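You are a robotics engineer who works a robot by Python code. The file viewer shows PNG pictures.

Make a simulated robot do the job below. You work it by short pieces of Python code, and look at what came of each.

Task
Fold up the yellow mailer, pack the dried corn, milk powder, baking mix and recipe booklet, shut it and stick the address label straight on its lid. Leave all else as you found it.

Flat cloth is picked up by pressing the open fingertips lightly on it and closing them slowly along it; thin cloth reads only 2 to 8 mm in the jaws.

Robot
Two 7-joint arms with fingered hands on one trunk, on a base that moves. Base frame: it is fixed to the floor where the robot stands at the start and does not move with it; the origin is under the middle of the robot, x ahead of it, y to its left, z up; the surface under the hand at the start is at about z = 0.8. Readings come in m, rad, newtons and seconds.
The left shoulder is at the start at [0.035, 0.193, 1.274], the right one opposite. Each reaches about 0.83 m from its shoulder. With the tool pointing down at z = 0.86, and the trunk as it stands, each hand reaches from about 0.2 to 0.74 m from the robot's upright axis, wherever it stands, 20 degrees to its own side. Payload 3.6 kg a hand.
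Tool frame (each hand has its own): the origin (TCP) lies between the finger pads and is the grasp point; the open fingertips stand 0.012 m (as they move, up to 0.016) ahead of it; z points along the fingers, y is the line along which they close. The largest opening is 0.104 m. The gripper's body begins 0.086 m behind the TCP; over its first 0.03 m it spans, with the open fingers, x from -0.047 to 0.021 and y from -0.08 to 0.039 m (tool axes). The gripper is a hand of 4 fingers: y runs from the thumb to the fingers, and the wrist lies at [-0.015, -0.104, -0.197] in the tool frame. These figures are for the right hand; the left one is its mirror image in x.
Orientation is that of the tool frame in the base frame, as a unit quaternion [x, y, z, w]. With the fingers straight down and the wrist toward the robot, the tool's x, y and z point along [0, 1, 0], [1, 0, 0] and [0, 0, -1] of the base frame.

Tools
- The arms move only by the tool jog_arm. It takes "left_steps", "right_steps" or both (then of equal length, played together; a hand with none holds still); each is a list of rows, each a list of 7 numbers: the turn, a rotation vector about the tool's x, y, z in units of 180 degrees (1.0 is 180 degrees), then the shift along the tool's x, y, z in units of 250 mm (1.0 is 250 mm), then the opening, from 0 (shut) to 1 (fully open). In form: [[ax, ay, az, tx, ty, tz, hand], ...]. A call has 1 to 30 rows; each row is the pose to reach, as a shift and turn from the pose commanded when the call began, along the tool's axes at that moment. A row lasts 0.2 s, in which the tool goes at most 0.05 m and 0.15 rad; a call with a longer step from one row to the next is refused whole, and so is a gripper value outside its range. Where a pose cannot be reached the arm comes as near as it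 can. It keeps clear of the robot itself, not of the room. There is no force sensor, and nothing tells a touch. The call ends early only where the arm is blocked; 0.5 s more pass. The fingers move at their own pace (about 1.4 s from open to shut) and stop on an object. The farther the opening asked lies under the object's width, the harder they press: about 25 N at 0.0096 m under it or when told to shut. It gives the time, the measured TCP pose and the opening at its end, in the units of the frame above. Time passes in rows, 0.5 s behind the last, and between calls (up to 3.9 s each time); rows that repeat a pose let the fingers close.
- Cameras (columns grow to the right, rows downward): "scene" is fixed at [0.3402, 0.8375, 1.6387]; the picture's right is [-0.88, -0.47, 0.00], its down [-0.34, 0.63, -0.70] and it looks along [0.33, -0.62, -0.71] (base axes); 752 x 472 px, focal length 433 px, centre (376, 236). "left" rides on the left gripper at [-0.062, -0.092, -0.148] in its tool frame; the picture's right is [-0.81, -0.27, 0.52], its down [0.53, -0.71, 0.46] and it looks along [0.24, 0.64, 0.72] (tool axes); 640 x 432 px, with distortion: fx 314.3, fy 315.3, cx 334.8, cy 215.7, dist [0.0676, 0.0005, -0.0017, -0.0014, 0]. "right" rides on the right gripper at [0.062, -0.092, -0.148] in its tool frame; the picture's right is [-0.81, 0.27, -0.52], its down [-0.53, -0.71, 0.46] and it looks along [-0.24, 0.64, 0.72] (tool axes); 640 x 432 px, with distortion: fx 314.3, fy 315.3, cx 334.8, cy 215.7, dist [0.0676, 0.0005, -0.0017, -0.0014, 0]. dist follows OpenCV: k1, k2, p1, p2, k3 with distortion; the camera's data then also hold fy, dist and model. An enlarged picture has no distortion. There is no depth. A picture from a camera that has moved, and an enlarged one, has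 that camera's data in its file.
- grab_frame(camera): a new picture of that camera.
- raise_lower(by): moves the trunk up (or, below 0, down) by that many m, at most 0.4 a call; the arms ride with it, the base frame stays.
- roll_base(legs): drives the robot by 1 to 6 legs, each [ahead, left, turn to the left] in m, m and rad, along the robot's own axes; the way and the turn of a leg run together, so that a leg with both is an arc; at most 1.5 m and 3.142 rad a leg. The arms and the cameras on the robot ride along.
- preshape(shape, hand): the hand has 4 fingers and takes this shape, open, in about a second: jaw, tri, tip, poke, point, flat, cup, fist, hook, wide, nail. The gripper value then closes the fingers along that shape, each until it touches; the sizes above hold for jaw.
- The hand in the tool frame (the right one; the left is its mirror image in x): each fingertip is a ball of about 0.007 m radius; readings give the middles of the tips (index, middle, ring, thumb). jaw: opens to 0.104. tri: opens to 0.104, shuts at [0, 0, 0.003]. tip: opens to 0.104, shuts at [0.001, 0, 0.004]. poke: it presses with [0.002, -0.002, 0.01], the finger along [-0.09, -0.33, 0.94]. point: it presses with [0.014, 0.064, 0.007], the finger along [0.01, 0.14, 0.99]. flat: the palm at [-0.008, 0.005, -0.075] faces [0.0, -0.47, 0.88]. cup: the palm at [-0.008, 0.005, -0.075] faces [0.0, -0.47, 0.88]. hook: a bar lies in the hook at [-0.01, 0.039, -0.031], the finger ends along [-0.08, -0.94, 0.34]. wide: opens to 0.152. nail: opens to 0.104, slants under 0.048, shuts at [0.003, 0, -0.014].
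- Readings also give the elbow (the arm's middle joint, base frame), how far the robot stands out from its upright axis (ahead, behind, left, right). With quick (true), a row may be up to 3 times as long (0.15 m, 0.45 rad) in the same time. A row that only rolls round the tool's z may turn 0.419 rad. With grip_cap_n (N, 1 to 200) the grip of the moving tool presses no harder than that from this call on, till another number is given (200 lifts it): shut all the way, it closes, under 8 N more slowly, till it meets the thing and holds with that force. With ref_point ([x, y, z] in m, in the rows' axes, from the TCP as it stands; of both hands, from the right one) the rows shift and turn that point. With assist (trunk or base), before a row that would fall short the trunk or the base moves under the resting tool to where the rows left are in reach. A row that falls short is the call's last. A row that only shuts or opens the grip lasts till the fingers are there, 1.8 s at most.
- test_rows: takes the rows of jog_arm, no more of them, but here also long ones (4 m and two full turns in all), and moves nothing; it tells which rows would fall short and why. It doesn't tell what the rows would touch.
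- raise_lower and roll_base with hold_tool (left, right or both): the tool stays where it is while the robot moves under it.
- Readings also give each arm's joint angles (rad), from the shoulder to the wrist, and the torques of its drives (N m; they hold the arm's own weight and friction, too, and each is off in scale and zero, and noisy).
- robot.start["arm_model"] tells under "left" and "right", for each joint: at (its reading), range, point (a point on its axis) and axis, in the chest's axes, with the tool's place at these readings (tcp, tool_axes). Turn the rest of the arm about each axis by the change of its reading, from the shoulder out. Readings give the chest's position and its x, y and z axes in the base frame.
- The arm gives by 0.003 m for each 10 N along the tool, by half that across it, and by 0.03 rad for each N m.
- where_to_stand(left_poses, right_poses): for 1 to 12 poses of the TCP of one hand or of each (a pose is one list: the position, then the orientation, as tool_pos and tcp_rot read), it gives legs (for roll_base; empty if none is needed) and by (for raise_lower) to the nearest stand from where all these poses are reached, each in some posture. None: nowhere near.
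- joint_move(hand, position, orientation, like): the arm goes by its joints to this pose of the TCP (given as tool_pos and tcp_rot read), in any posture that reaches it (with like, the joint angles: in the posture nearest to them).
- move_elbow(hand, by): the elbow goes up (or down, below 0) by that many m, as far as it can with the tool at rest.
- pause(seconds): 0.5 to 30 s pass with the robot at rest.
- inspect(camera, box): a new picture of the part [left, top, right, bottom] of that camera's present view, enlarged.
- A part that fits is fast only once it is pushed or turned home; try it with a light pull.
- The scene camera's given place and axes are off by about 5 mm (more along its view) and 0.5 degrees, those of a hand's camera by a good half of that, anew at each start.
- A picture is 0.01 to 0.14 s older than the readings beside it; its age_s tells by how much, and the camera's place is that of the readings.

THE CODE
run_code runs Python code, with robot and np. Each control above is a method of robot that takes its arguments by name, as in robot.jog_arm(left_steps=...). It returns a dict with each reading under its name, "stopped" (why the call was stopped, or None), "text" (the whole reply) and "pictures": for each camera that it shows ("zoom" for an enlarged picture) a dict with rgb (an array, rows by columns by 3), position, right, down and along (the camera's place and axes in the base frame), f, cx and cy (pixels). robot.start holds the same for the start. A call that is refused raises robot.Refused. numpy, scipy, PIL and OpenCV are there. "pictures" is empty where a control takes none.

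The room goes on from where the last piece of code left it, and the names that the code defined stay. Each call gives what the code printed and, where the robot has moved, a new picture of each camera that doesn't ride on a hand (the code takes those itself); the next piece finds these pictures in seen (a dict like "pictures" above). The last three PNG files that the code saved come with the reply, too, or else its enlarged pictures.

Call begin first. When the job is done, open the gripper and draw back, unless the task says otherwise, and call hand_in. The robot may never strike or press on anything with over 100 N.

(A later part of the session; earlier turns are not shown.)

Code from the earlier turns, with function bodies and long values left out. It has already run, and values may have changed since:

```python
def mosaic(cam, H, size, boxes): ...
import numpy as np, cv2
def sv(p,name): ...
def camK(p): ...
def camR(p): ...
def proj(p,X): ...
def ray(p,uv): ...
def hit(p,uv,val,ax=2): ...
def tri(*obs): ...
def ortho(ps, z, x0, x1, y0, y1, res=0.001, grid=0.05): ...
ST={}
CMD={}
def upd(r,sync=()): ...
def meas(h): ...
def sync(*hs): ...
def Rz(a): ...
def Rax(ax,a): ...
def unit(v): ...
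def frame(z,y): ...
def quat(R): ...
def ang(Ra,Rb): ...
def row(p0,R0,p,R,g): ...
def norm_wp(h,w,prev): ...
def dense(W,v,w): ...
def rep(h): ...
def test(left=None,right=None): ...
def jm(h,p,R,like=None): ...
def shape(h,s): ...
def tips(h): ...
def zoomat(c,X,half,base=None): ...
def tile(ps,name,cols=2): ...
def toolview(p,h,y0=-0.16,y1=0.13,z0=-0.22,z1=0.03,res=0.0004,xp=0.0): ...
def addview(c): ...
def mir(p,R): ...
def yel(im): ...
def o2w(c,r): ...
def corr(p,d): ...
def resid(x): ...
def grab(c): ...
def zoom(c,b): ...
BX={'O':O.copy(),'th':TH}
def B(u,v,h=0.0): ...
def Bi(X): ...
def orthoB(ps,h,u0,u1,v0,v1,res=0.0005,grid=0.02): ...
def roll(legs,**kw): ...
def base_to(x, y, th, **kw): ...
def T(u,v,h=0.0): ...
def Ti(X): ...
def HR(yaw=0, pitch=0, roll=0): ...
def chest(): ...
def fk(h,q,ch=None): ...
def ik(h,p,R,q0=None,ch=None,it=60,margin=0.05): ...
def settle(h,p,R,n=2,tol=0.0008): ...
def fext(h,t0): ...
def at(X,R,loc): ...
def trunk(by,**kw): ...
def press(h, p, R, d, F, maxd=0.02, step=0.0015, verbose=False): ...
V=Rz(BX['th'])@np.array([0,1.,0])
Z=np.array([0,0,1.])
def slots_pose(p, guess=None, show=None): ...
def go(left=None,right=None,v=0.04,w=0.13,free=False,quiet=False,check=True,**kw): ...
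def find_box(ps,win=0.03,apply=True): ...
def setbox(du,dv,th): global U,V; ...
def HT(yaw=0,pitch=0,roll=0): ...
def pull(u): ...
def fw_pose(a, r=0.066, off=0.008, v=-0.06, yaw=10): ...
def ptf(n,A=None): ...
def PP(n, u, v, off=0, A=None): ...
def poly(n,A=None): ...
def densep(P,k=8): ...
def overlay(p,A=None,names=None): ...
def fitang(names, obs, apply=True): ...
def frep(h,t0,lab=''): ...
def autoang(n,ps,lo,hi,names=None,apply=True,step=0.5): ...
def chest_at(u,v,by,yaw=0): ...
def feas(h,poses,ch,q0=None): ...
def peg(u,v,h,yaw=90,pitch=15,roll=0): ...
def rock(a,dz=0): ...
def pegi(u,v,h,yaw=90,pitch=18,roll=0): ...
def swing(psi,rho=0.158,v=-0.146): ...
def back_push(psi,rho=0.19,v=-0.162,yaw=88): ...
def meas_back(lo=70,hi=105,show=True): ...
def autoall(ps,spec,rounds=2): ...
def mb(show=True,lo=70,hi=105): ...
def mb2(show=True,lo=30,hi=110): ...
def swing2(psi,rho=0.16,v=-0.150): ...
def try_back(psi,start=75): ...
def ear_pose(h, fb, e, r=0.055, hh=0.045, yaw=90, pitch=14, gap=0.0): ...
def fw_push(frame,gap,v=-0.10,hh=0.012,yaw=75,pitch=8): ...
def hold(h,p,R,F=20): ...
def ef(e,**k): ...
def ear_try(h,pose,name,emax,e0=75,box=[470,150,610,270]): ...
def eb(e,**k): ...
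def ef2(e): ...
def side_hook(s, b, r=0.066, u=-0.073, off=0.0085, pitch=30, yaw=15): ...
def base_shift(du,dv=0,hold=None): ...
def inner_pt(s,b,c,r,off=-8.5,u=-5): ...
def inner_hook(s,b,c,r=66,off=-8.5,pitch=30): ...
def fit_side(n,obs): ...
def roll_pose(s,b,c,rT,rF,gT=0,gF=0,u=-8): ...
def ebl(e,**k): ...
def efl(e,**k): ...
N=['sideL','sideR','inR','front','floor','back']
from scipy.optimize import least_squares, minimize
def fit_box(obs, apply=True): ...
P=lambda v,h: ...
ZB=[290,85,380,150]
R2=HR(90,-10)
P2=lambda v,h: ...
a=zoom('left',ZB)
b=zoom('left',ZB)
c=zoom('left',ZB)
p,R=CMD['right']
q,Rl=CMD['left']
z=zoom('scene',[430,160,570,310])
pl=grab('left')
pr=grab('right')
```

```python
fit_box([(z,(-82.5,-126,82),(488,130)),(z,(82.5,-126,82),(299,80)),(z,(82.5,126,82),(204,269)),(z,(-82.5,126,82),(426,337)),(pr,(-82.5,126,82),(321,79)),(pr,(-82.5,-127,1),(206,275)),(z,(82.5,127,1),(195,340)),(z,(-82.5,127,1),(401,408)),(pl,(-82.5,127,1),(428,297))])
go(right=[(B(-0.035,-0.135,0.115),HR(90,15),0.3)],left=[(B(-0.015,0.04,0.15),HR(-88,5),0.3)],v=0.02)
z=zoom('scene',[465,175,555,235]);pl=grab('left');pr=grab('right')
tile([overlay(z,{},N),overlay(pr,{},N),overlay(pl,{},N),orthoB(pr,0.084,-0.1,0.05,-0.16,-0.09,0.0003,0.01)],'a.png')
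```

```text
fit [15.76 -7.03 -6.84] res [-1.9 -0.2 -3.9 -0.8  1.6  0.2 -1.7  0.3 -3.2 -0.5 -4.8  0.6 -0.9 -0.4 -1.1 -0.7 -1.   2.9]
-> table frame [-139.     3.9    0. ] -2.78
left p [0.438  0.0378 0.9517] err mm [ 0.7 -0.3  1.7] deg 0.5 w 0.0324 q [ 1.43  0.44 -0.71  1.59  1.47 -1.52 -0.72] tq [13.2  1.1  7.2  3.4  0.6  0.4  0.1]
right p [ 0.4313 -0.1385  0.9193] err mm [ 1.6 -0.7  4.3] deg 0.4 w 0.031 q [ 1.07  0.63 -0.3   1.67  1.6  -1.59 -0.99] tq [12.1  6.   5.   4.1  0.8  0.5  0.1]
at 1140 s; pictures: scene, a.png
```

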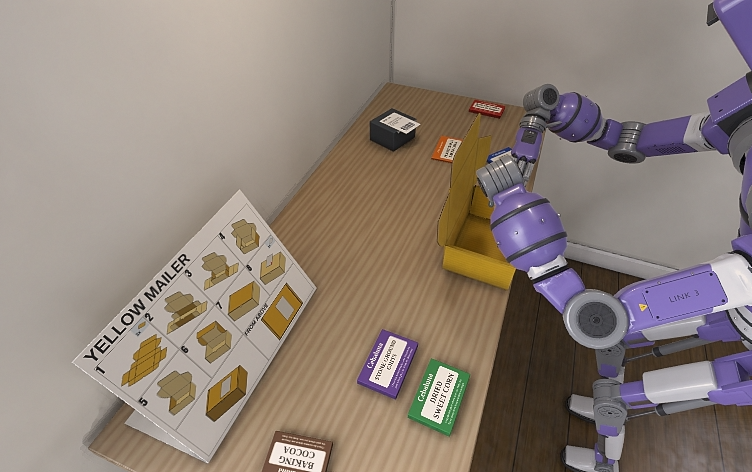

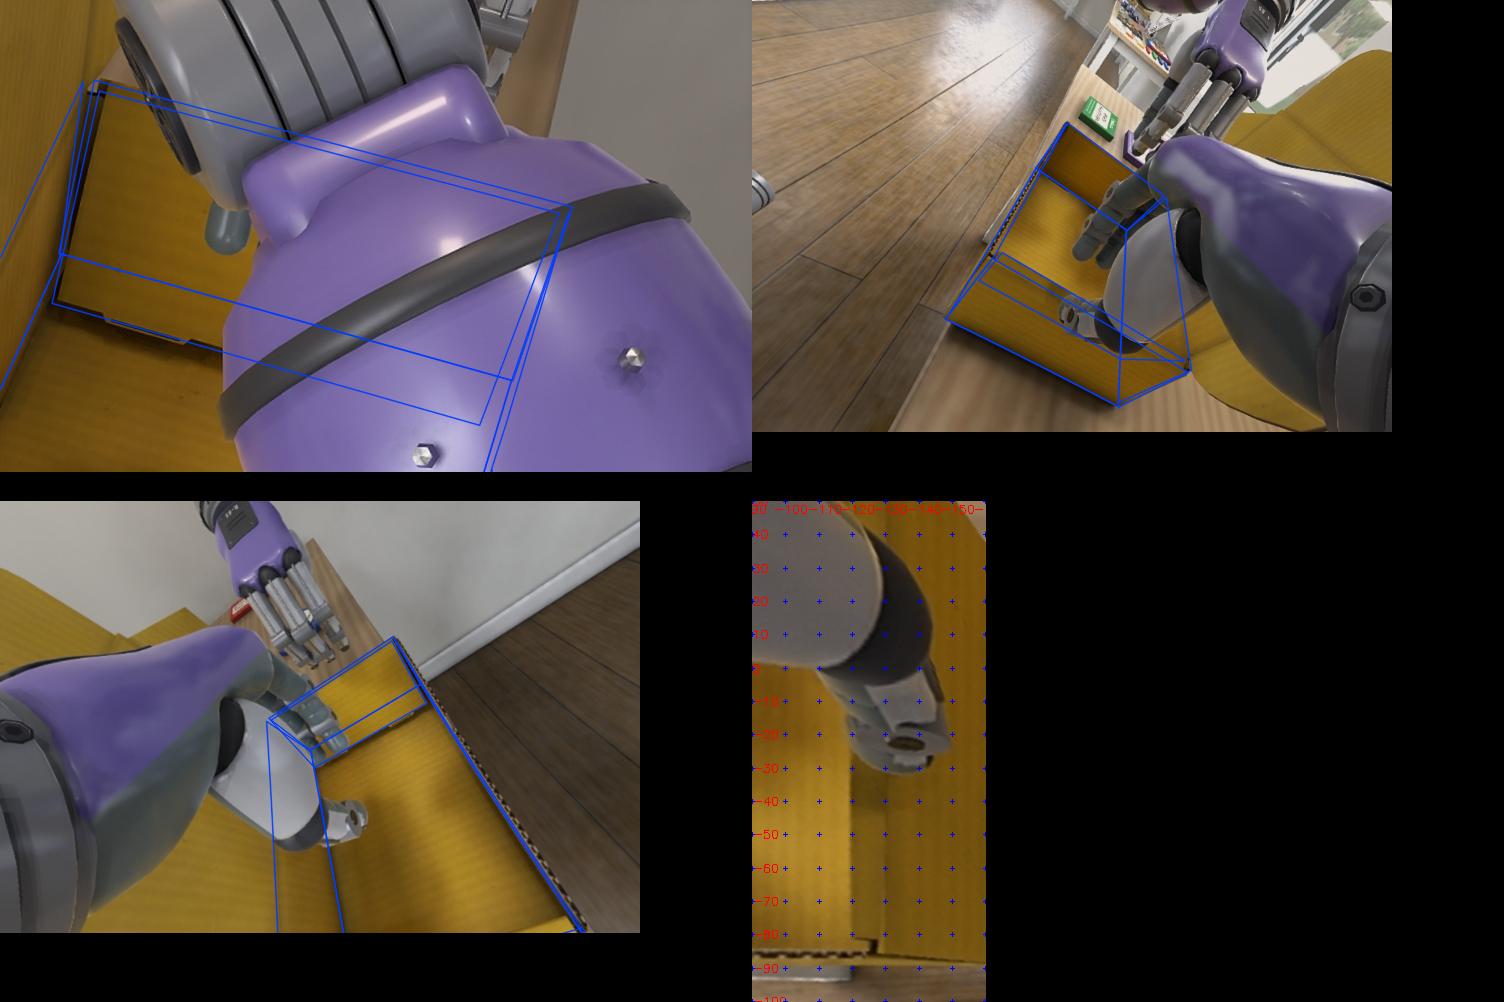

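```python
def idx(h,g): return np.array([0.006*(1 if h=='right' else -1),0.007+0.052*g,0.0035])
RL=HR(-90,12);RR=HR(90,10)
PL=lambda v,h:at(B(-0.004,v,h),RL,idx('left',0.7))
PR=lambda v,h:at(B(-0.058,v,h),RR,idx('right',0.3))
go(left=[(PL(-0.06,0.12),RL,0.7),(PL(-0.07,0.042),RL,0.7)],v=0.02)
go(right=[(PR(-0.1205,0.097),RR,0.3)],v=0.01)
settle('right',PR(-0.1205,0.095),RR)
print((Bi(tips('right'))*1000).round(1),(Bi(tips('left'))*1000).round(1))
pl=grab('left');pr=grab('right')
tile([pl['rgb'],zoomat('right',B(-0.055,-0.12,0.09),0.04)['rgb'],zoomat('left',B(-0.045,-0.11,0.005),0.04)['rgb'],zoom('scene',[465,155,555,235])['rgb']],'a.png')
```

```text
left p [ 0.4561 -0.0278  0.8373] err mm [-2.9 -0.5  0.9] deg 0.5 w 0.0703 q [ 1.28  0.26 -0.76  1.3   1.41 -1.3  -1.02] tq [13.4 -0.3  5.9  4.5  0.7  0.4  0.1]
right p [ 0.4146 -0.1484  0.8987] err mm [ 1.3 -1.   2.2] deg 0.5 w 0.0325 q [ 1.02  0.66 -0.32  1.75  1.54 -1.58 -0.96] tq [11.8  6.5  4.8  3.6  0.7  0.4  0.1]
[[ -57.5 -120.8   94.8]
 [ -40.3 -120.8   95. ]
 [ -23.5 -121.6   98.8]
 [ -51.2 -166.4   88.3]] [[ -7.2 -69.   42.4]
 [ 10.5 -70.1  43.1]
 [ 27.1 -69.9  46.8]
 [ -1.   15.4  25.1]]
Traceback (most recent call last):
  File "code124", line 10, in <module>
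    tile([pl['rgb'],zoomat('right',B(-0.055,-0.12,0.09),0.04)['rgb'],zoomat('left',B(-0.045,-0.11,0.005),0.04)['rgb'],zoom('scene',[465,155,555,235])['rgb']],'a.png')
                    ~~~~~~^^^^^^^^^^^^^^^^^^^^^^^^^^^^^^^^^^^
  File "code13", line 5, in zoom
    p=corr(robot.inspect(camera=c,box=[int(v) for v in b])['pictures']['zoom'],CAL[c]);p['cam']=c;return p
           ~~~~~~~~~~~~~^^^^^^^^^^^^^^^^^^^^^^^^^^^^^^^^^^
Refused: the box must be [left, top, right, bottom]
at 1144 s; pictures: scene
```

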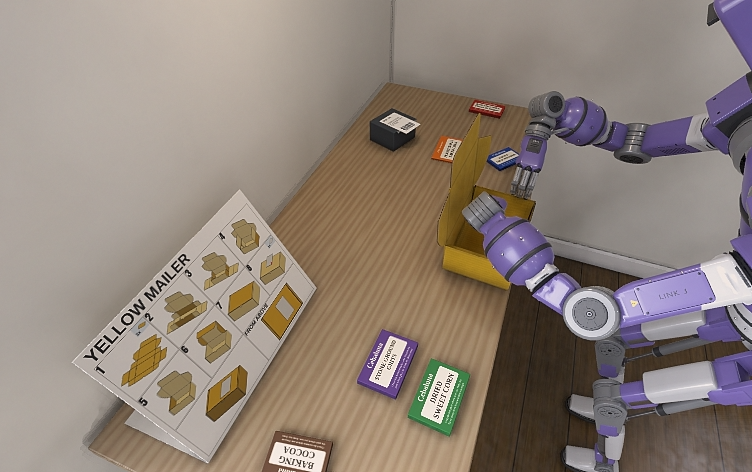

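```python
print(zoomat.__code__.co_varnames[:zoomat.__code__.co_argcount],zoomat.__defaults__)
def zat(c,X,r=50,p=None):
    p=p or grab(c);x,y=proj(p,np.array(X));H,W=p['rgb'].shape[:2]
    x=np.clip(x,r,W-r);y=np.clip(y,r*0.68,H-r*0.68)
    return zoom(c,[x-r,y-r*0.68,x+r,y+r*0.68])
def mark(p,pts,col=(0,80,255)):
    im=p['rgb'].copy()
    for q in np.atleast_2d(proj(p,np.atleast_2d(pts))):
        if np.isfinite(q).all(): cv2.drawMarker(im,(int(round(q[0])),int(round(q[1]))),col,cv2.MARKER_CROSS,12,1)
    return im
a=zat('right',B(-0.055,-0.12,0.09),55)
tile([pl['rgb'],mark(a,tips('right')),zat('left',B(-0.045,-0.11,0.005))['rgb'],zoom('scene',[495,170,555,215])['rgb']],'a.png')
```

```text
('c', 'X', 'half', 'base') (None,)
at 1144 s; pictures: a.png
```

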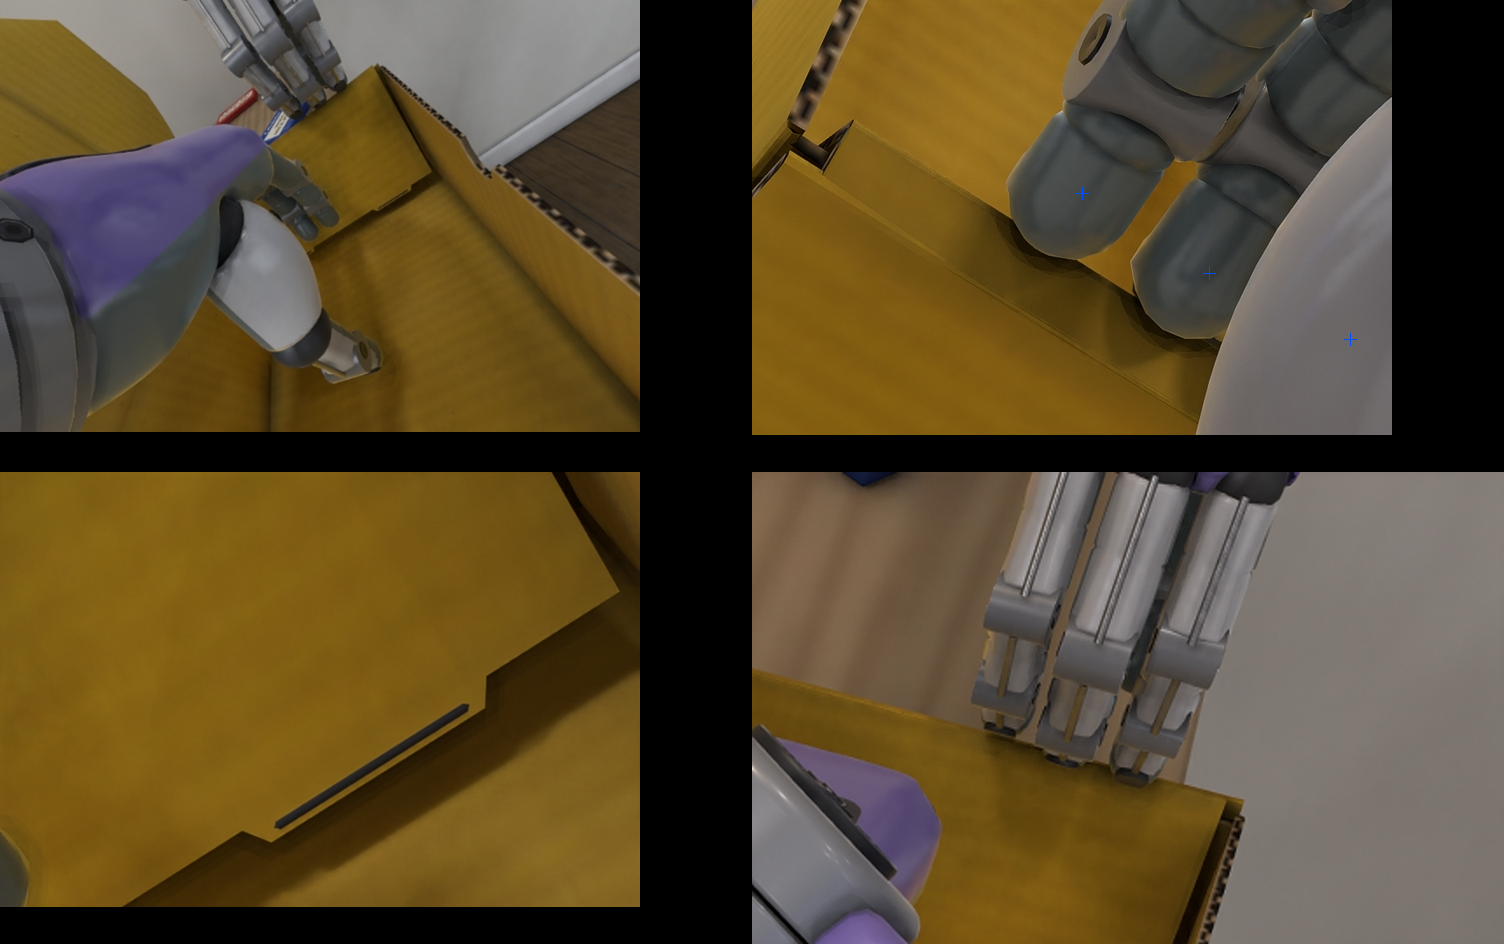

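```python
zs=zoom('scene',[495,170,555,215])
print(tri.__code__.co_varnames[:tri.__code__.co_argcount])
def tri2(obs):
    f=lambda x:np.concatenate([(proj(p,x)-np.array(px))/p['f']*np.linalg.norm(p['position']-x)*1000 for p,px in obs])
    s=least_squares(f,hit(obs[0][0],obs[0][1],0.85));return s.x,s.fun.round(1)
X,e=tri2([(a,(101,121)),(zs,(473,325)),(pl,(376,67))]);print((Bi(X)*1000).round(1),e)
for h_ in (0.084,0.085,0.086): print(h_,(Bi(hit(a,(101,121),0.8+h_))*1000).round(1),(Bi(hit(a,(370,290),0.8+h_))*1000).round(1),(Bi(hit(a,(72,170),0.8+h_-0.002))*1000).round(1))
t0R=np.array(ST['right_joint torques'])
s=press('right',PR(-0.1205,0.095),RR,-Z,10,maxd=0.012,step=0.002,verbose=True)
b=zat('right',B(-0.055,-0.12,0.09),55)
tile([mark(b,tips('right')),zat('left',B(-0.045,-0.11,0.005))['rgb'],zat('left',B(-0.055,-0.12,0.085))['rgb']],'a.png')
```

```text
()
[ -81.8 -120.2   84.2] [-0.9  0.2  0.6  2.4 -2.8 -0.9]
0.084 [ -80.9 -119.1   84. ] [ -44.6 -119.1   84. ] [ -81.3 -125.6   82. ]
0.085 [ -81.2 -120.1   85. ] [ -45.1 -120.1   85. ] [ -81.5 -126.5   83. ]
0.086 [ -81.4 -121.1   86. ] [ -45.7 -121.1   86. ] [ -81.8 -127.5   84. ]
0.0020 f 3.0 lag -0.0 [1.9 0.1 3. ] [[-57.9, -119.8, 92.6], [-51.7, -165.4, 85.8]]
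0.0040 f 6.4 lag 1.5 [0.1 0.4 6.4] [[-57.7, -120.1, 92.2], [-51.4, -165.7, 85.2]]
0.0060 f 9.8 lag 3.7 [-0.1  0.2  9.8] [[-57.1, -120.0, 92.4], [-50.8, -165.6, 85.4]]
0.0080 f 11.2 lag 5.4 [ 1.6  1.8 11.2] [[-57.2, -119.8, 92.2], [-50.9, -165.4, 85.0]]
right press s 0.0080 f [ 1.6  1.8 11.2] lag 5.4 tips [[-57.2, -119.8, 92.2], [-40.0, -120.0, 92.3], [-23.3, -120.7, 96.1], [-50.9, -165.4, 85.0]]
at 1147 s; pictures: scene, a.png
```

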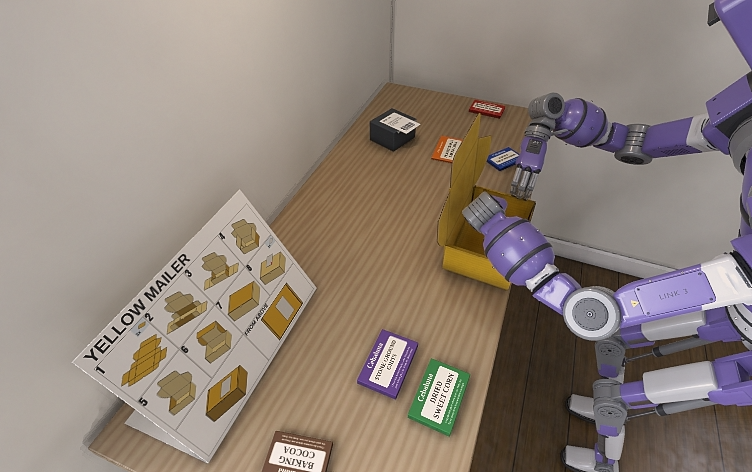

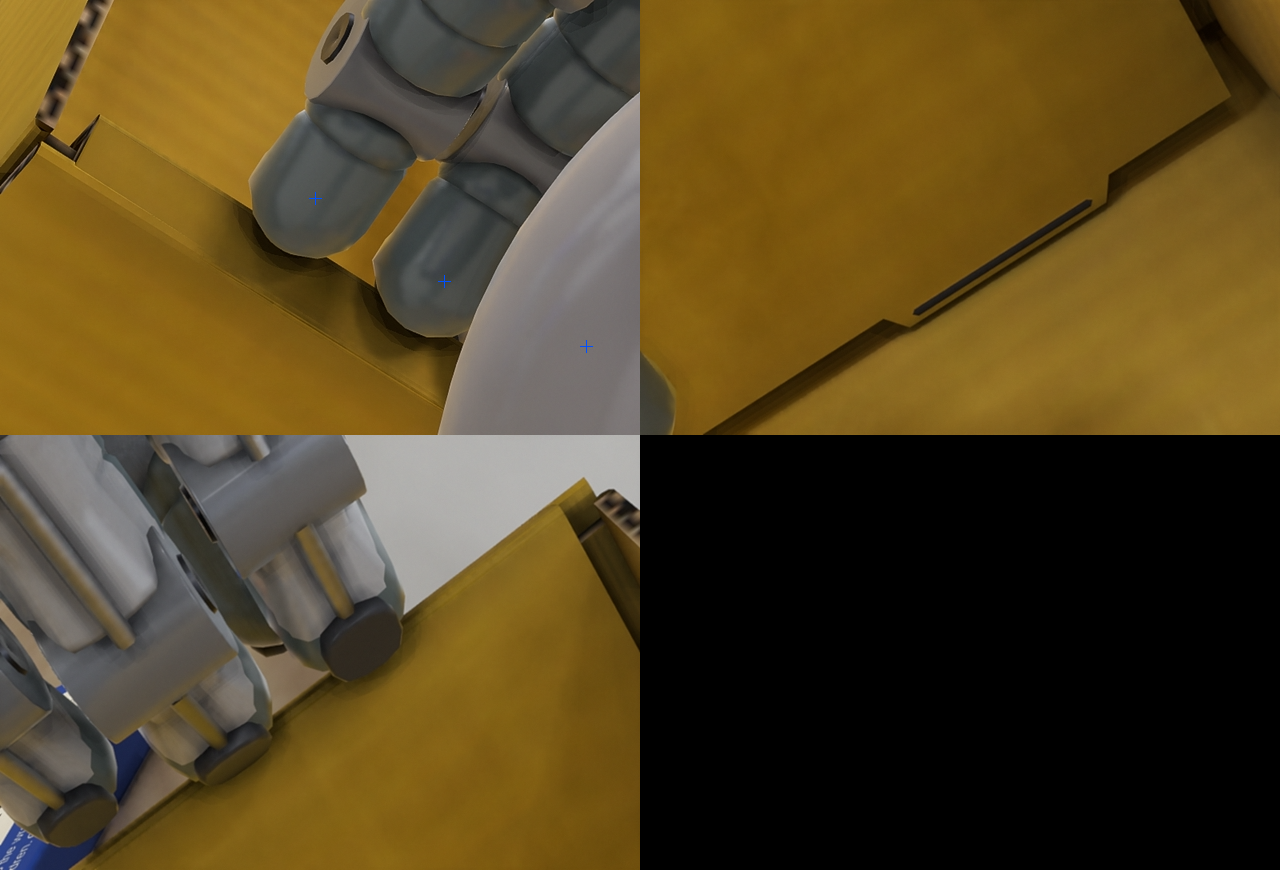

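```python
ims=[]
go(left=[(PL(-0.094,0.040),RL,0.7)],v=0.005,quiet=True)
t0L=np.array(ST['left_joint torques'])
for v_ in (-0.102,-0.107,-0.111,-0.114):
    go(left=[(PL(v_,0.040),RL,0.7)],v=0.002,quiet=True)
    print(v_,fext('left',t0L).round(1),fext('right',t0R).round(1),(Bi(tips('left'))[0]*1000).round(1),(Bi(tips('right'))[0]*1000).round(1))
    ims.append(zat('left',B(-0.045,-0.118,0.005))['rgb'])
tile(ims,'a.png')
```

```text
-0.102 [ 1.   0.8 -0.6] [ 1.4  1.4 10.1] [  -5.8 -100.9   41.7] [ -57.6 -118.4   90.7]
-0.107 [ 0.7  1.3 -0.4] [ 0.8  0.1 11.3] [  -5.9 -105.1   39.8] [ -59.  -120.1   91.9]
-0.111 [ 0.8 -1.2 -1.6] [0.9 0.1 0.1] [  -5.6 -111.    39.3] [ -56.8 -119.9   85.7]
-0.114 [ 0.4 -0.4 -1.1] [ 0.5 -0.2  0.5] [  -5.4 -111.8   41.3] [ -56.6 -120.    85.9]
at 1152 s; pictures: scene, a.png
```

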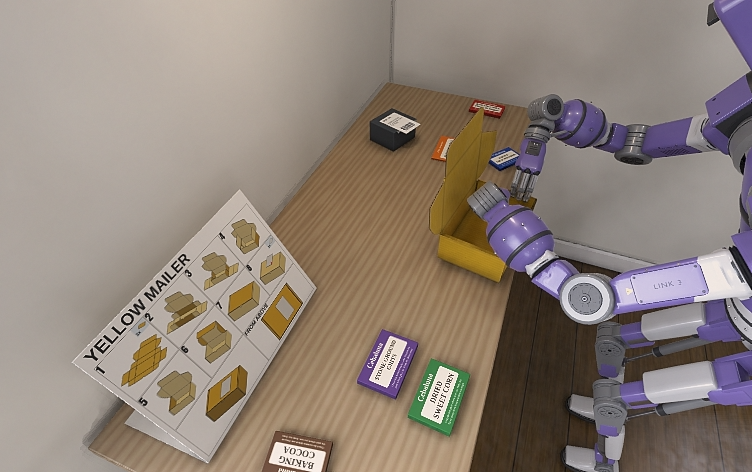

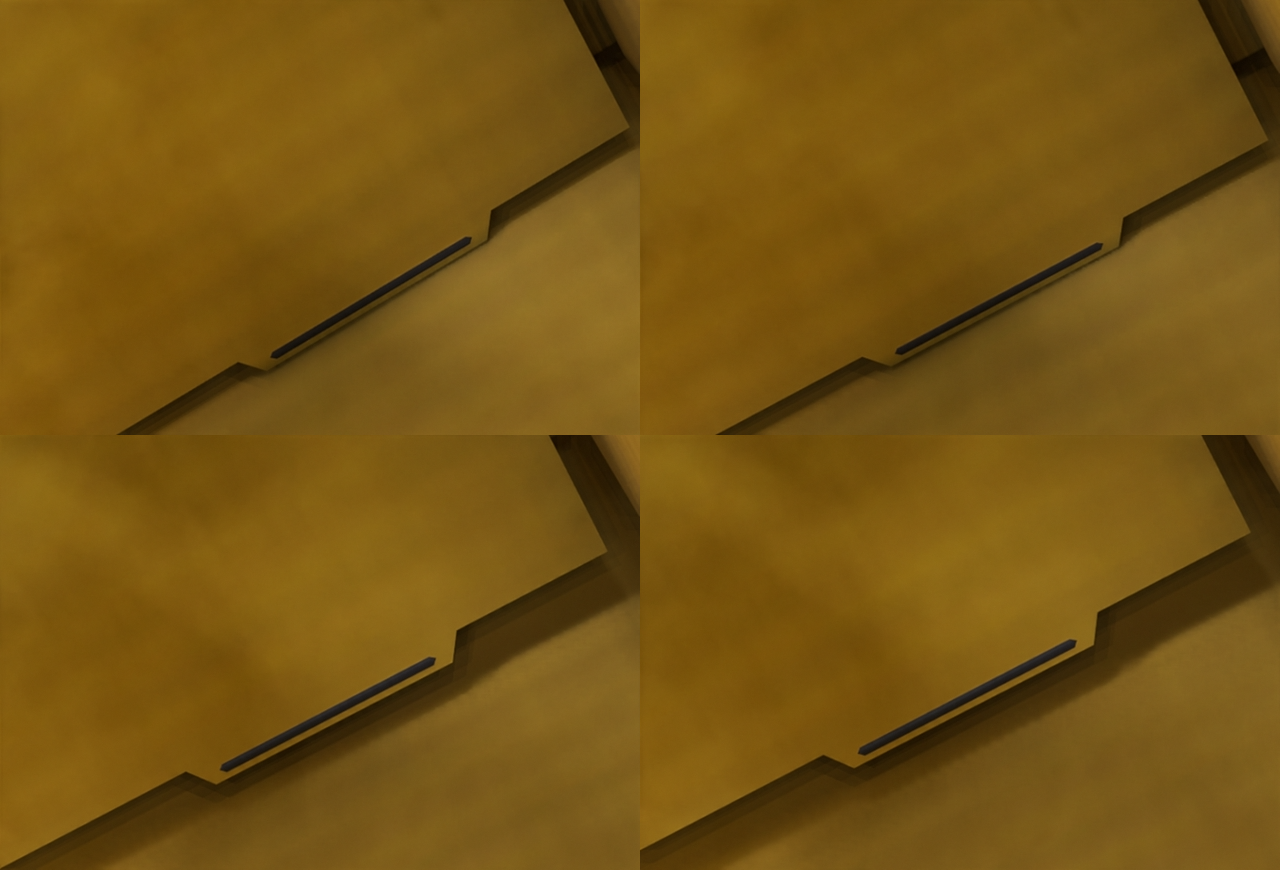

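```python
p,R=CMD['right'];q,Rl=CMD['left']
go(right=[(p+V*0.003,R),(p+V*0.003+Z*0.04,R),(B(-0.03,-0.17,0.15),HR(80),0.45)],left=[(q+V*0.025,Rl,0.5),(q+V*0.03+Z*0.09,Rl,0.4),(B(-0.06,0.15,0.17),HR(-60,5),0.3)],v=0.02)
z=zoom('scene',[420,160,560,310]);pl=grab('left');pr=grab('right')
tile([overlay(z,{},N),overlay(pr,{},N),overlay(pl,{},N),z['rgb']],'a.png')
```

```text
left p [0.3839 0.1451 0.9696] err mm [-0.8  0.4 -0.4] deg 0.4 w 0.0313 q [ 1.18  0.83 -0.47  2.04  1.4  -1.4  -0.27] tq [10.3  5.2  7.1  2.8  0.4  0.4  0.1]
right p [ 0.436  -0.1721  0.948 ] err mm [-1.2  0.3 -2. ] deg 0.4 w 0.0451 q [ 1.19  0.71 -0.37  1.78  1.45 -1.67 -0.7 ] tq [12.4  6.4  5.2  3.1  0.5  0.6  0. ]
at 1156 s; pictures: scene, a.png
```

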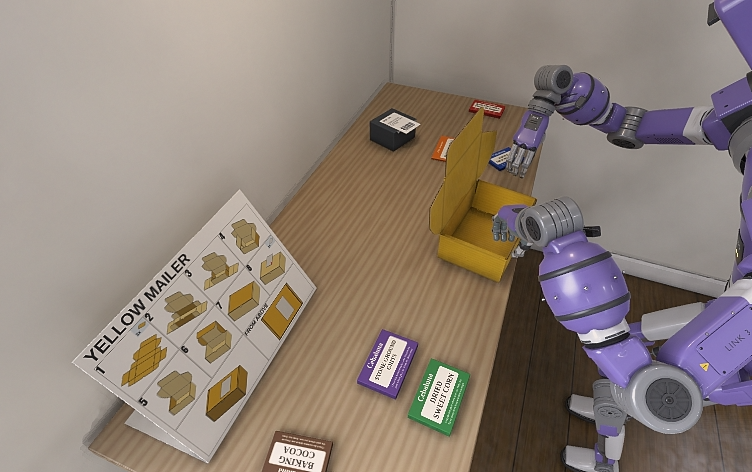

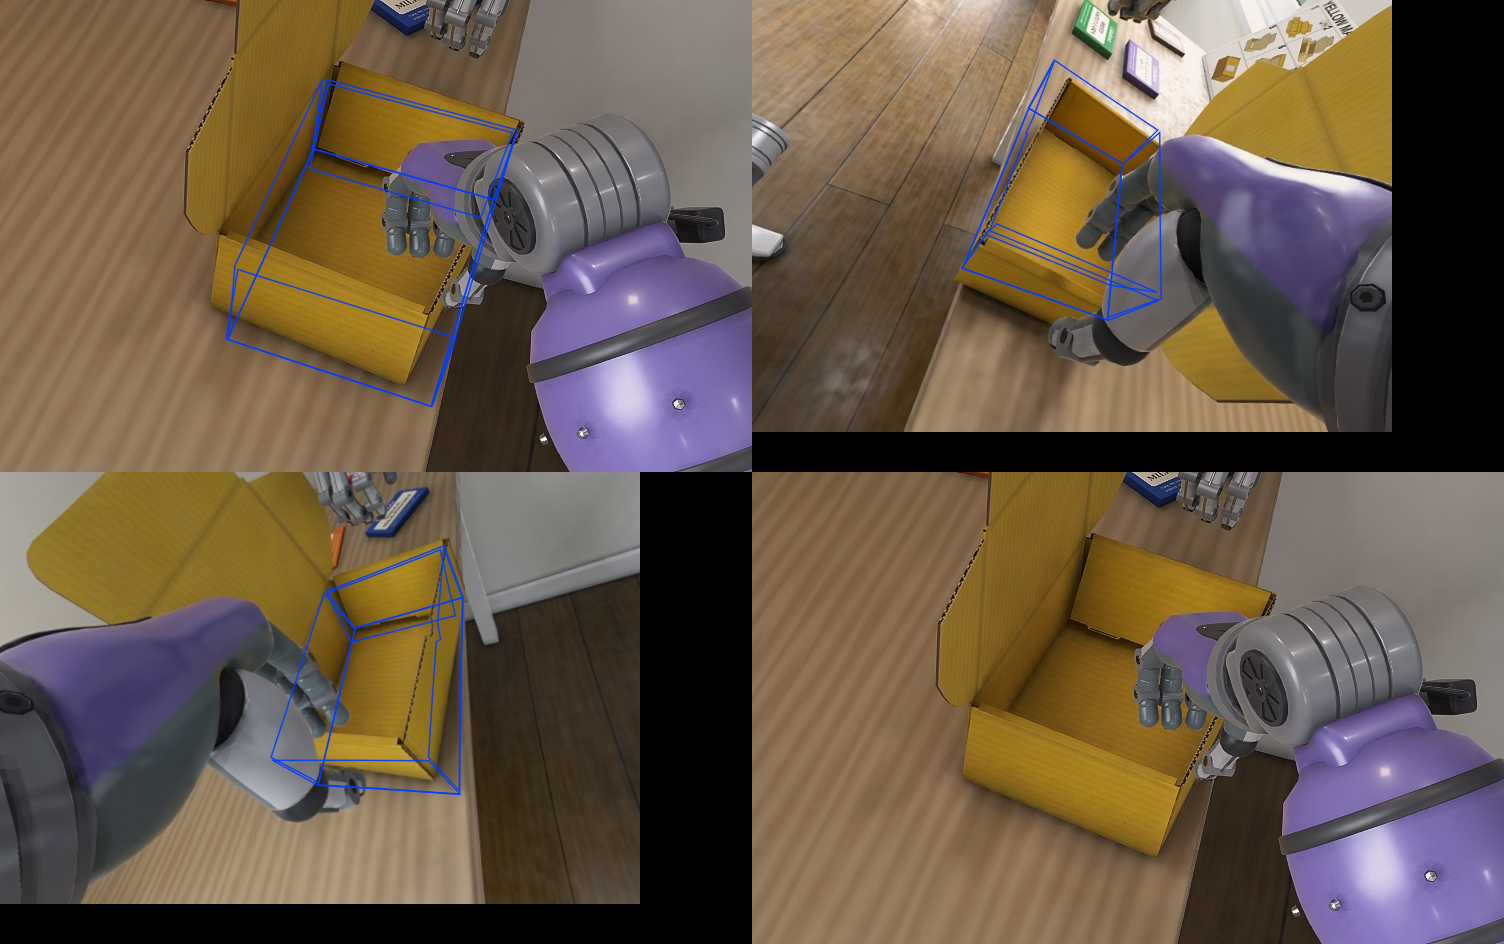

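```python
def yellow(im):
    f=im.astype(np.float32);return np.clip(((f[...,1]-f[...,2])/(f[...,1]+15)-0.35)/0.3,0,1)*((f[...,0]>f[...,1]*0.95)&(f[...,1]>0.55*f[...,0]))
BE=[((-83,127,1),(83,127,1)),((-83,-127,1),(83,-127,1)),((-83,127,1),(-83,-127,1)),((83,127,1),(83,127,82)),((-83,127,1),(-83,127,82)),((-83,-127,1),(-83,-127,82)),((83,-127,1),(83,-127,82)),((-83,-127,83),(83,-127,83)),((-83,127,83),(83,127,83))]
def track(ps,rng=(24,24,8),apply=True,E=None):
    if isinstance(ps,dict): ps=[ps]
    E=E or BE;G=[]
    for p in ps:
        y=yellow(p['rgb']);sc=p['f']/np.linalg.norm(p['position']-BX['O'])/1000
        G.append([(lambda g:(cv2.Sobel(g,cv2.CV_32F,1,0)*s*sc,cv2.Sobel(g,cv2.CV_32F,0,1)*s*sc))(cv2.GaussianBlur(y,(0,0),max(0.8,s*sc))) for s in(3,1)])
    Q=np.concatenate([np.linspace(a,b,int(np.linalg.norm(np.subtract(a,b))/5)) for a,b in E])/1000
    Dq=np.concatenate([np.tile(unit(np.subtract(b,a)),(int(np.linalg.norm(np.subtract(a,b))/5),1)) for a,b in E])*0.001
    def score(x,l):
        M=Rz(BX['th']+x[2]);O=B(x[0]/1000,x[1]/1000,0);W=O+Q@M.T;s=0
        for p,g in zip(ps,G):
            uv=proj(p,W);d=proj(p,W+Dq@M.T)-uv;d/=np.linalg.norm(d,axis=1,keepdims=True)+1e-9
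            uv=np.nan_to_num(uv,nan=-99).astype(np.float32);d=np.nan_to_num(d)
            gx,gy=[cv2.remap(k,uv[:,0:1],uv[:,1:2],cv2.INTER_LINEAR)[:,0] for k in g[l]]
            s+=np.clip(np.abs(gx*d[:,1]-gy*d[:,0])-np.abs(gx*d[:,0]+gy*d[:,1]),0,2).sum()
        return -s
    c=[(a,b,t) for a in np.arange(-rng[0],rng[0]+1,4) for b in np.arange(-rng[1],rng[1]+1,4) for t in np.arange(-rng[2],rng[2]+1,2)]
    x=np.array(min(c,key=lambda x:score(x,0)),float)
    for l in(0,1): x=minimize(score,x,args=(l,),method='Nelder-Mead',options=dict(initial_simplex=np.vstack([x,x+np.diag([1.5,1.5,0.7])]),xatol=0.05,fatol=0.05)).x
    print('track',x.round(1),'score %.0f'%-score(x,1),end=' ')
    if apply: setbox(x[0]/1000,x[1]/1000,x[2])
    return x
track([z,pl,pr],apply=False);print()
fit_box([(z,(-82.5,-126,82),(523,123)),(z,(82.5,-126,82),(341,62)),(z,(82.5,126,82),(219,234)),(z,(-82.5,126,82),(428,313)),(pr,(-82.5,126,82),(317,79)),(pr,(-82.5,-127,1),(207,281)),(z,(82.5,127,1),(212,305)),(z,(-82.5,127,1),(405,384)),(pl,(-82.5,127,1),(433,307))])
```

```text
track [ 11.2 -20.9  -6. ] score 418 
fit [ 11.33 -21.2   -5.67] res [-1.9 -1.5 -4.  -0.8  1.3  0.6 -1.4  1.   0.3 -1.9 -5.5 -0.2 -2.1  0.1 -1.   0.1  0.4 -0.4]
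-> table frame [-128.7  -17.8    0. ] -8.45
at 1156 s; pictures: none, as the robot has not moved
```

```python
RL=HR(-90,0)
PL=lambda v,h,u=0.010:at(B(u,v,h),RL,[0,0,0.003])
go(right=[(B(-0.09,-0.27,0.16),HR(70),0.3)],v=0.03,quiet=True)
go(left=[(B(0.0,0.0,0.15),HR(-85,0),0.55),(PL(-0.116,0.12),RL,0.55),(PL(-0.116,0.030),RL,0.55)],v=0.02)
go(left=[(PL(-0.118,0.030),RL,0.36),(PL(-0.120,0.030),RL,0.25),(PL(-0.122,0.030),RL,0.18),(PL(-0.123,0.030),RL,0.1)]+[(PL(-0.123,0.030),RL,0.0)]*3,v=0.003,grip_cap_n=15)
print((Bi(tips('left'))*1000).round(1))
pl=grab('left');pr=grab('right');z=zoom('scene',[420,150,560,300])
track([z,pr],rng=(8,8,4))
tile([overlay(z,{},N),overlay(pr,{},N),pl['rgb'],zat('left',B(-0.045,-0.118,0.005))['rgb']],'a.png')
```

```text
left p [ 0.4728 -0.1375  0.8342] err mm [-1.8 -0.2  1.2] deg 0.5 w 0.0562 q [ 1.61 -0.03 -1.21  0.92  1.52 -1.16 -0.95] tq [14.8 -3.3  6.8  3.4  0.6  0.3  0.1]
left p [ 0.4736 -0.1454  0.8338] err mm [-0.8 -1.1  0.8] deg 0.6 w 0.0121 q [ 1.67 -0.04 -1.34  0.89  1.64 -1.1  -0.96] tq [14.9 -2.8  6.   2.5  0.5  0.1  0.1]
[[   3.7 -134.2   31.9]
 [  20.8 -135.2   31.1]
 [  36.1 -134.8   33.6]
 [   8.3 -115.1   32.7]]
track [ 1.  -1.6 -0.4] score 285 -> table frame [-127.9  -19.5    0. ] -8.89
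at 1165 s; pictures: scene, a.png
```

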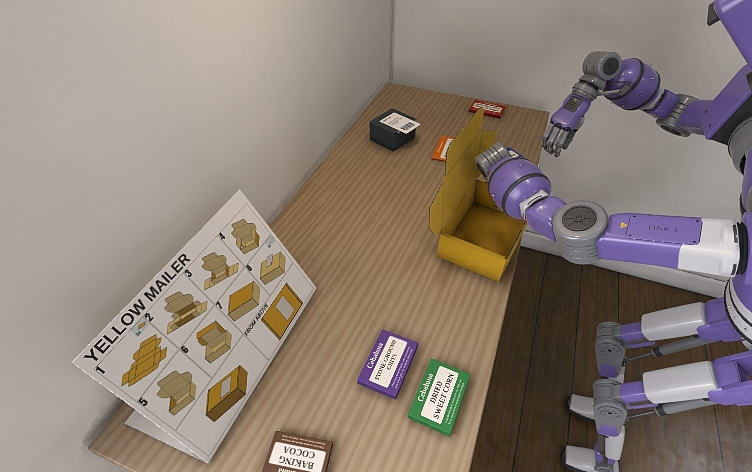

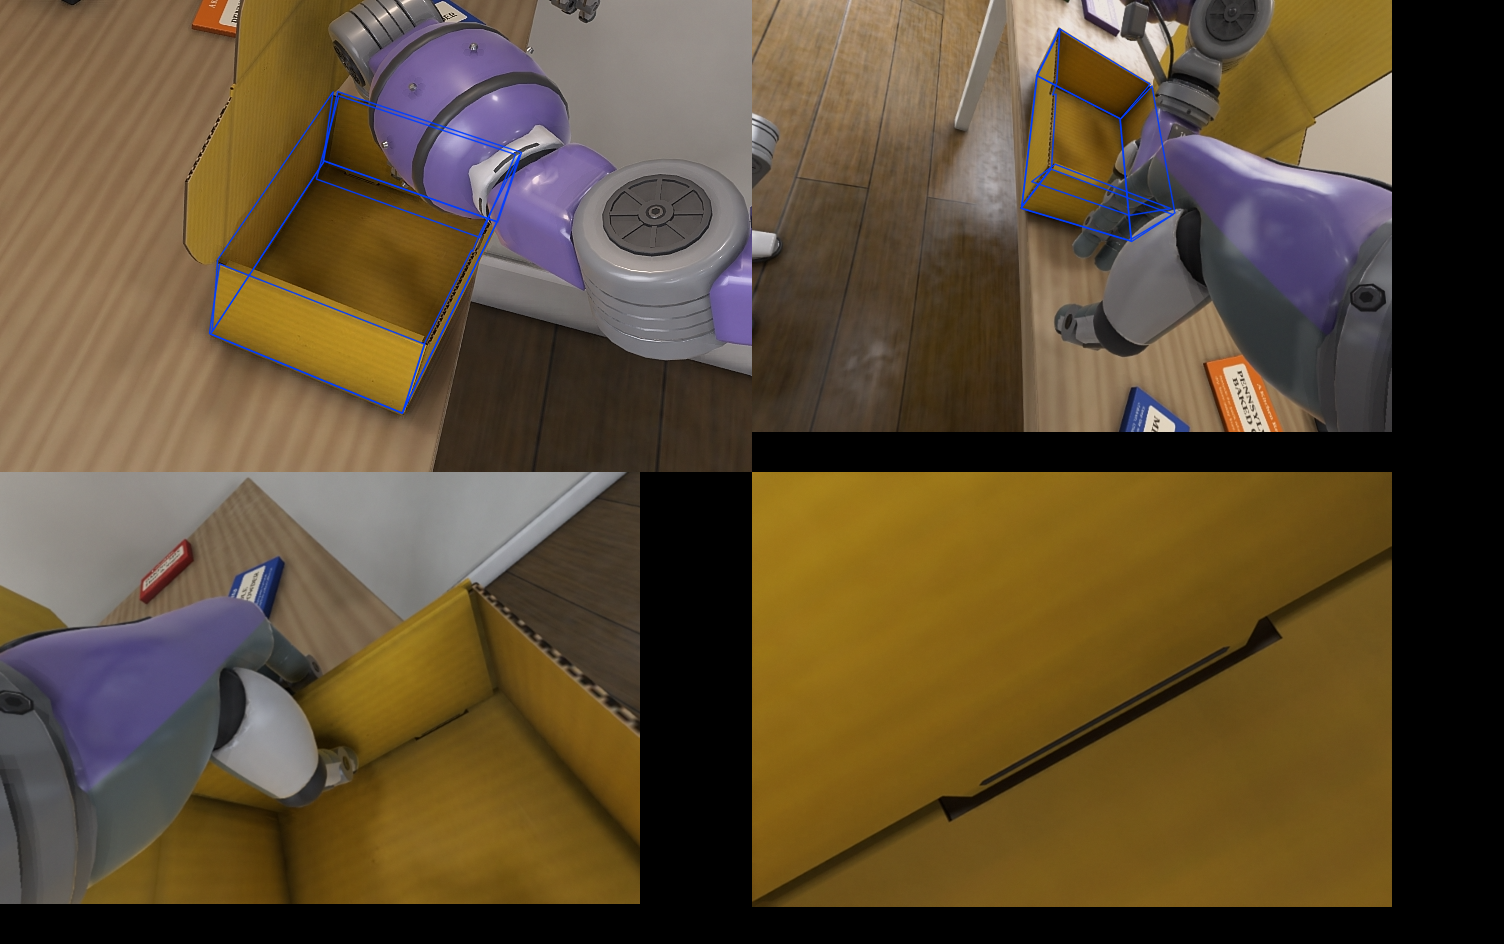

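```python
RR=HR(90,12,-12)
PR=lambda v,h,u=-0.064:at(B(u,v,h),RR,idx('right',0.3))
go(right=[(PR(-0.16,0.125,-0.08),RR,0.3),(PR(-0.121,0.105),RR,0.3)],v=0.015)
settle('right',PR(-0.121,0.098),RR)
print((Bi(tips('right'))*1000).round(1))
a=zat('right',B(-0.062,-0.12,0.09),55);b=zat('left',B(-0.062,-0.12,0.09),60)
tile([mark(a,tips('right')),mark(b,tips('right')),grab('right')['rgb'],orthoB(a,0.084,-0.09,-0.03,-0.14,-0.10,0.00015,0.005)],'a.png')
```

```text
right p [ 0.4033 -0.165   0.9044] err mm [-1.6 -0.5 -0.5] deg 0.3 w 0.0303 q [ 0.77  0.76 -0.15  2.01  1.46 -1.36 -0.94] tq [9.4 7.7 5.1 3.8 0.5 0.8 0. ]
[[ -61.7 -122.5   97.9]
 [ -45.9 -122.2  100.8]
 [ -29.7 -124.2  108.7]
 [ -56.5 -166.2   90.4]]
at 1169 s; pictures: scene, a.png
```

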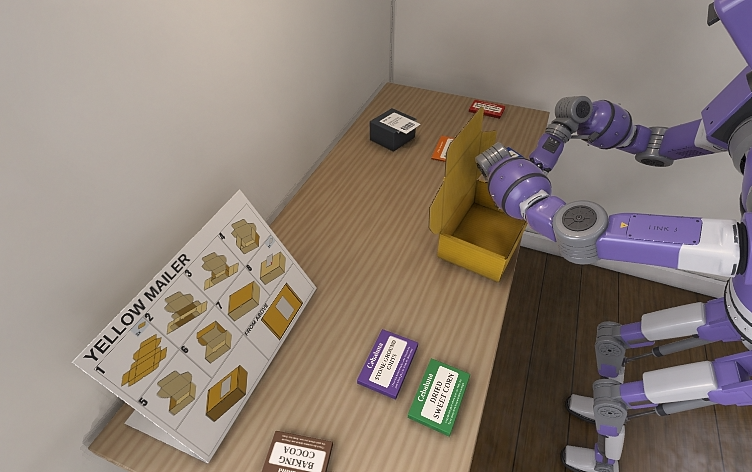

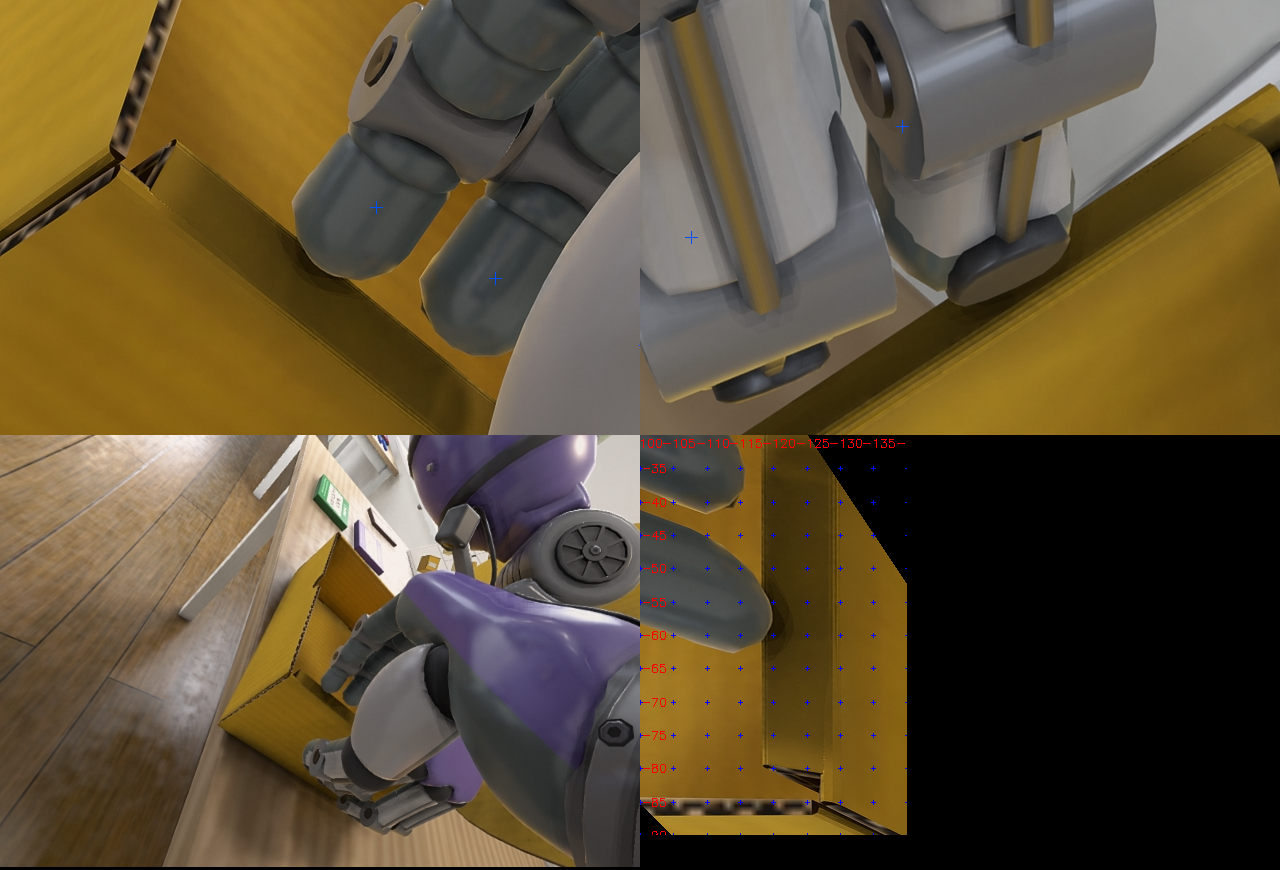

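```python
p0=PR(-0.1205,0.098)
t0R=np.array(ST['right_joint torques']);ims=[];pl=grab('left')
for s in (0.004,0.007,0.010,0.013,0.016,0.019):
    go(right=[(p0-Z*s,RR,0.3)],v=0.002,quiet=True)
    f=fext('right',t0R);print(s,f.round(1),(Bi(tips('right'))[:2]*1000).round(1).tolist())
    ims.append(zat('left',B(-0.045,-0.118,0.005),p=pl)['rgb'])
    if f[2]>25 or (s>0.008 and f[2]<3): break
tile(ims[-3:]+[zat('left',B(-0.062,-0.12,0.09),60,p=pl)['rgb']],'a.png')
```

```text
0.004 [ 0.1 -0.7  1.9] [[-64.2, -121.1, 92.7], [-48.4, -120.6, 95.7]]
0.007 [-0.3 -1.   7.4] [[-63.2, -119.9, 92.9], [-47.1, -120.3, 95.5]]
0.01 [-1.6 -0.6 10.5] [[-65.3, -119.4, 91.6], [-48.5, -119.1, 94.8]]
0.013 [-0.1 -0.1 14. ] [[-63.7, -119.3, 91.6], [-47.5, -120.1, 94.6]]
0.016 [-1.6 -0.1 20.1] [[-64.2, -119.3, 91.4], [-48.9, -120.6, 94.6]]
0.019 [-1.4  0.6 24.2] [[-64.6, -118.8, 91.3], [-48.1, -119.7, 94.4]]
at 1173 s; pictures: scene, a.png
```

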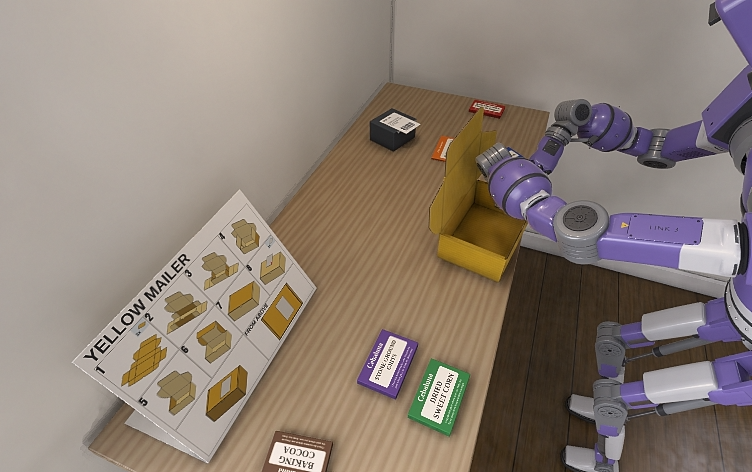

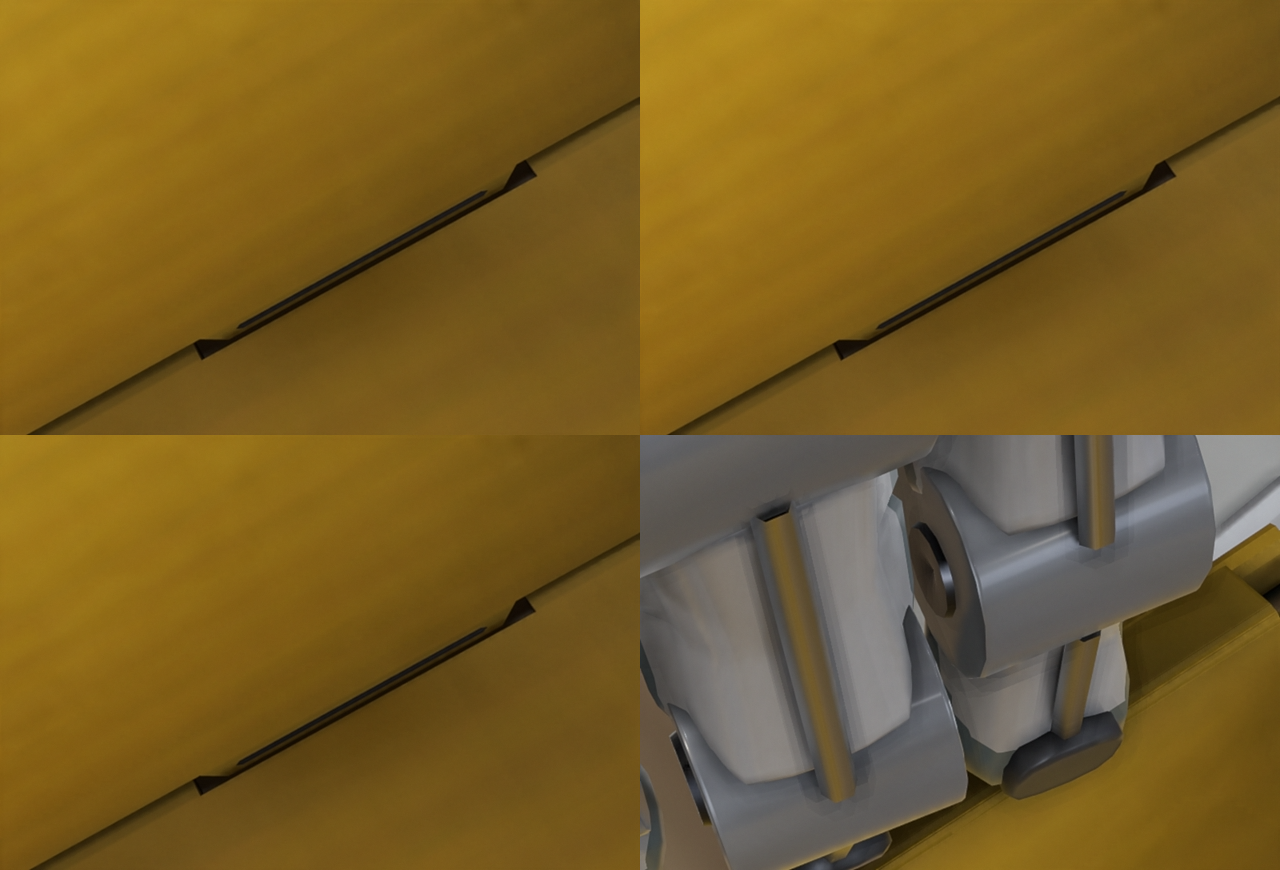

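```python
ims=[]
p,R=CMD['left']
go(left=[(p,R,0.0)]*3,grip_cap_n=22,quiet=True);ims.append(zat('left',B(-0.045,-0.118,0.005),p=pl)['rgb'])
go(left=[(p,R,g) for g in np.arange(0.04,0.3,0.035)],grip_cap_n=22);ims.append(zat('left',B(-0.045,-0.118,0.005),p=pl)['rgb'])
go(right=[(p0-Z*0.002,RR,0.3)],v=0.002,quiet=True);ims.append(zat('left',B(-0.045,-0.118,0.005),p=pl)['rgb'])
go(right=[(p0+Z*0.01,RR,0.3)],v=0.004,quiet=True);upd(robot.pause(seconds=2));ims.append(zat('left',B(-0.045,-0.118,0.005),p=pl)['rgb'])
tile(ims,'a.png')
```

```text
left p [ 0.4738 -0.145   0.8332] err mm [-0.6 -0.7  0.2] deg 0.6 w 0.0287 q [ 1.67 -0.04 -1.34  0.88  1.64 -1.1  -0.96] tq [15.1 -3.2  6.9  2.6  0.7  0.2 -0. ]
at 1182 s; pictures: scene, a.png
```

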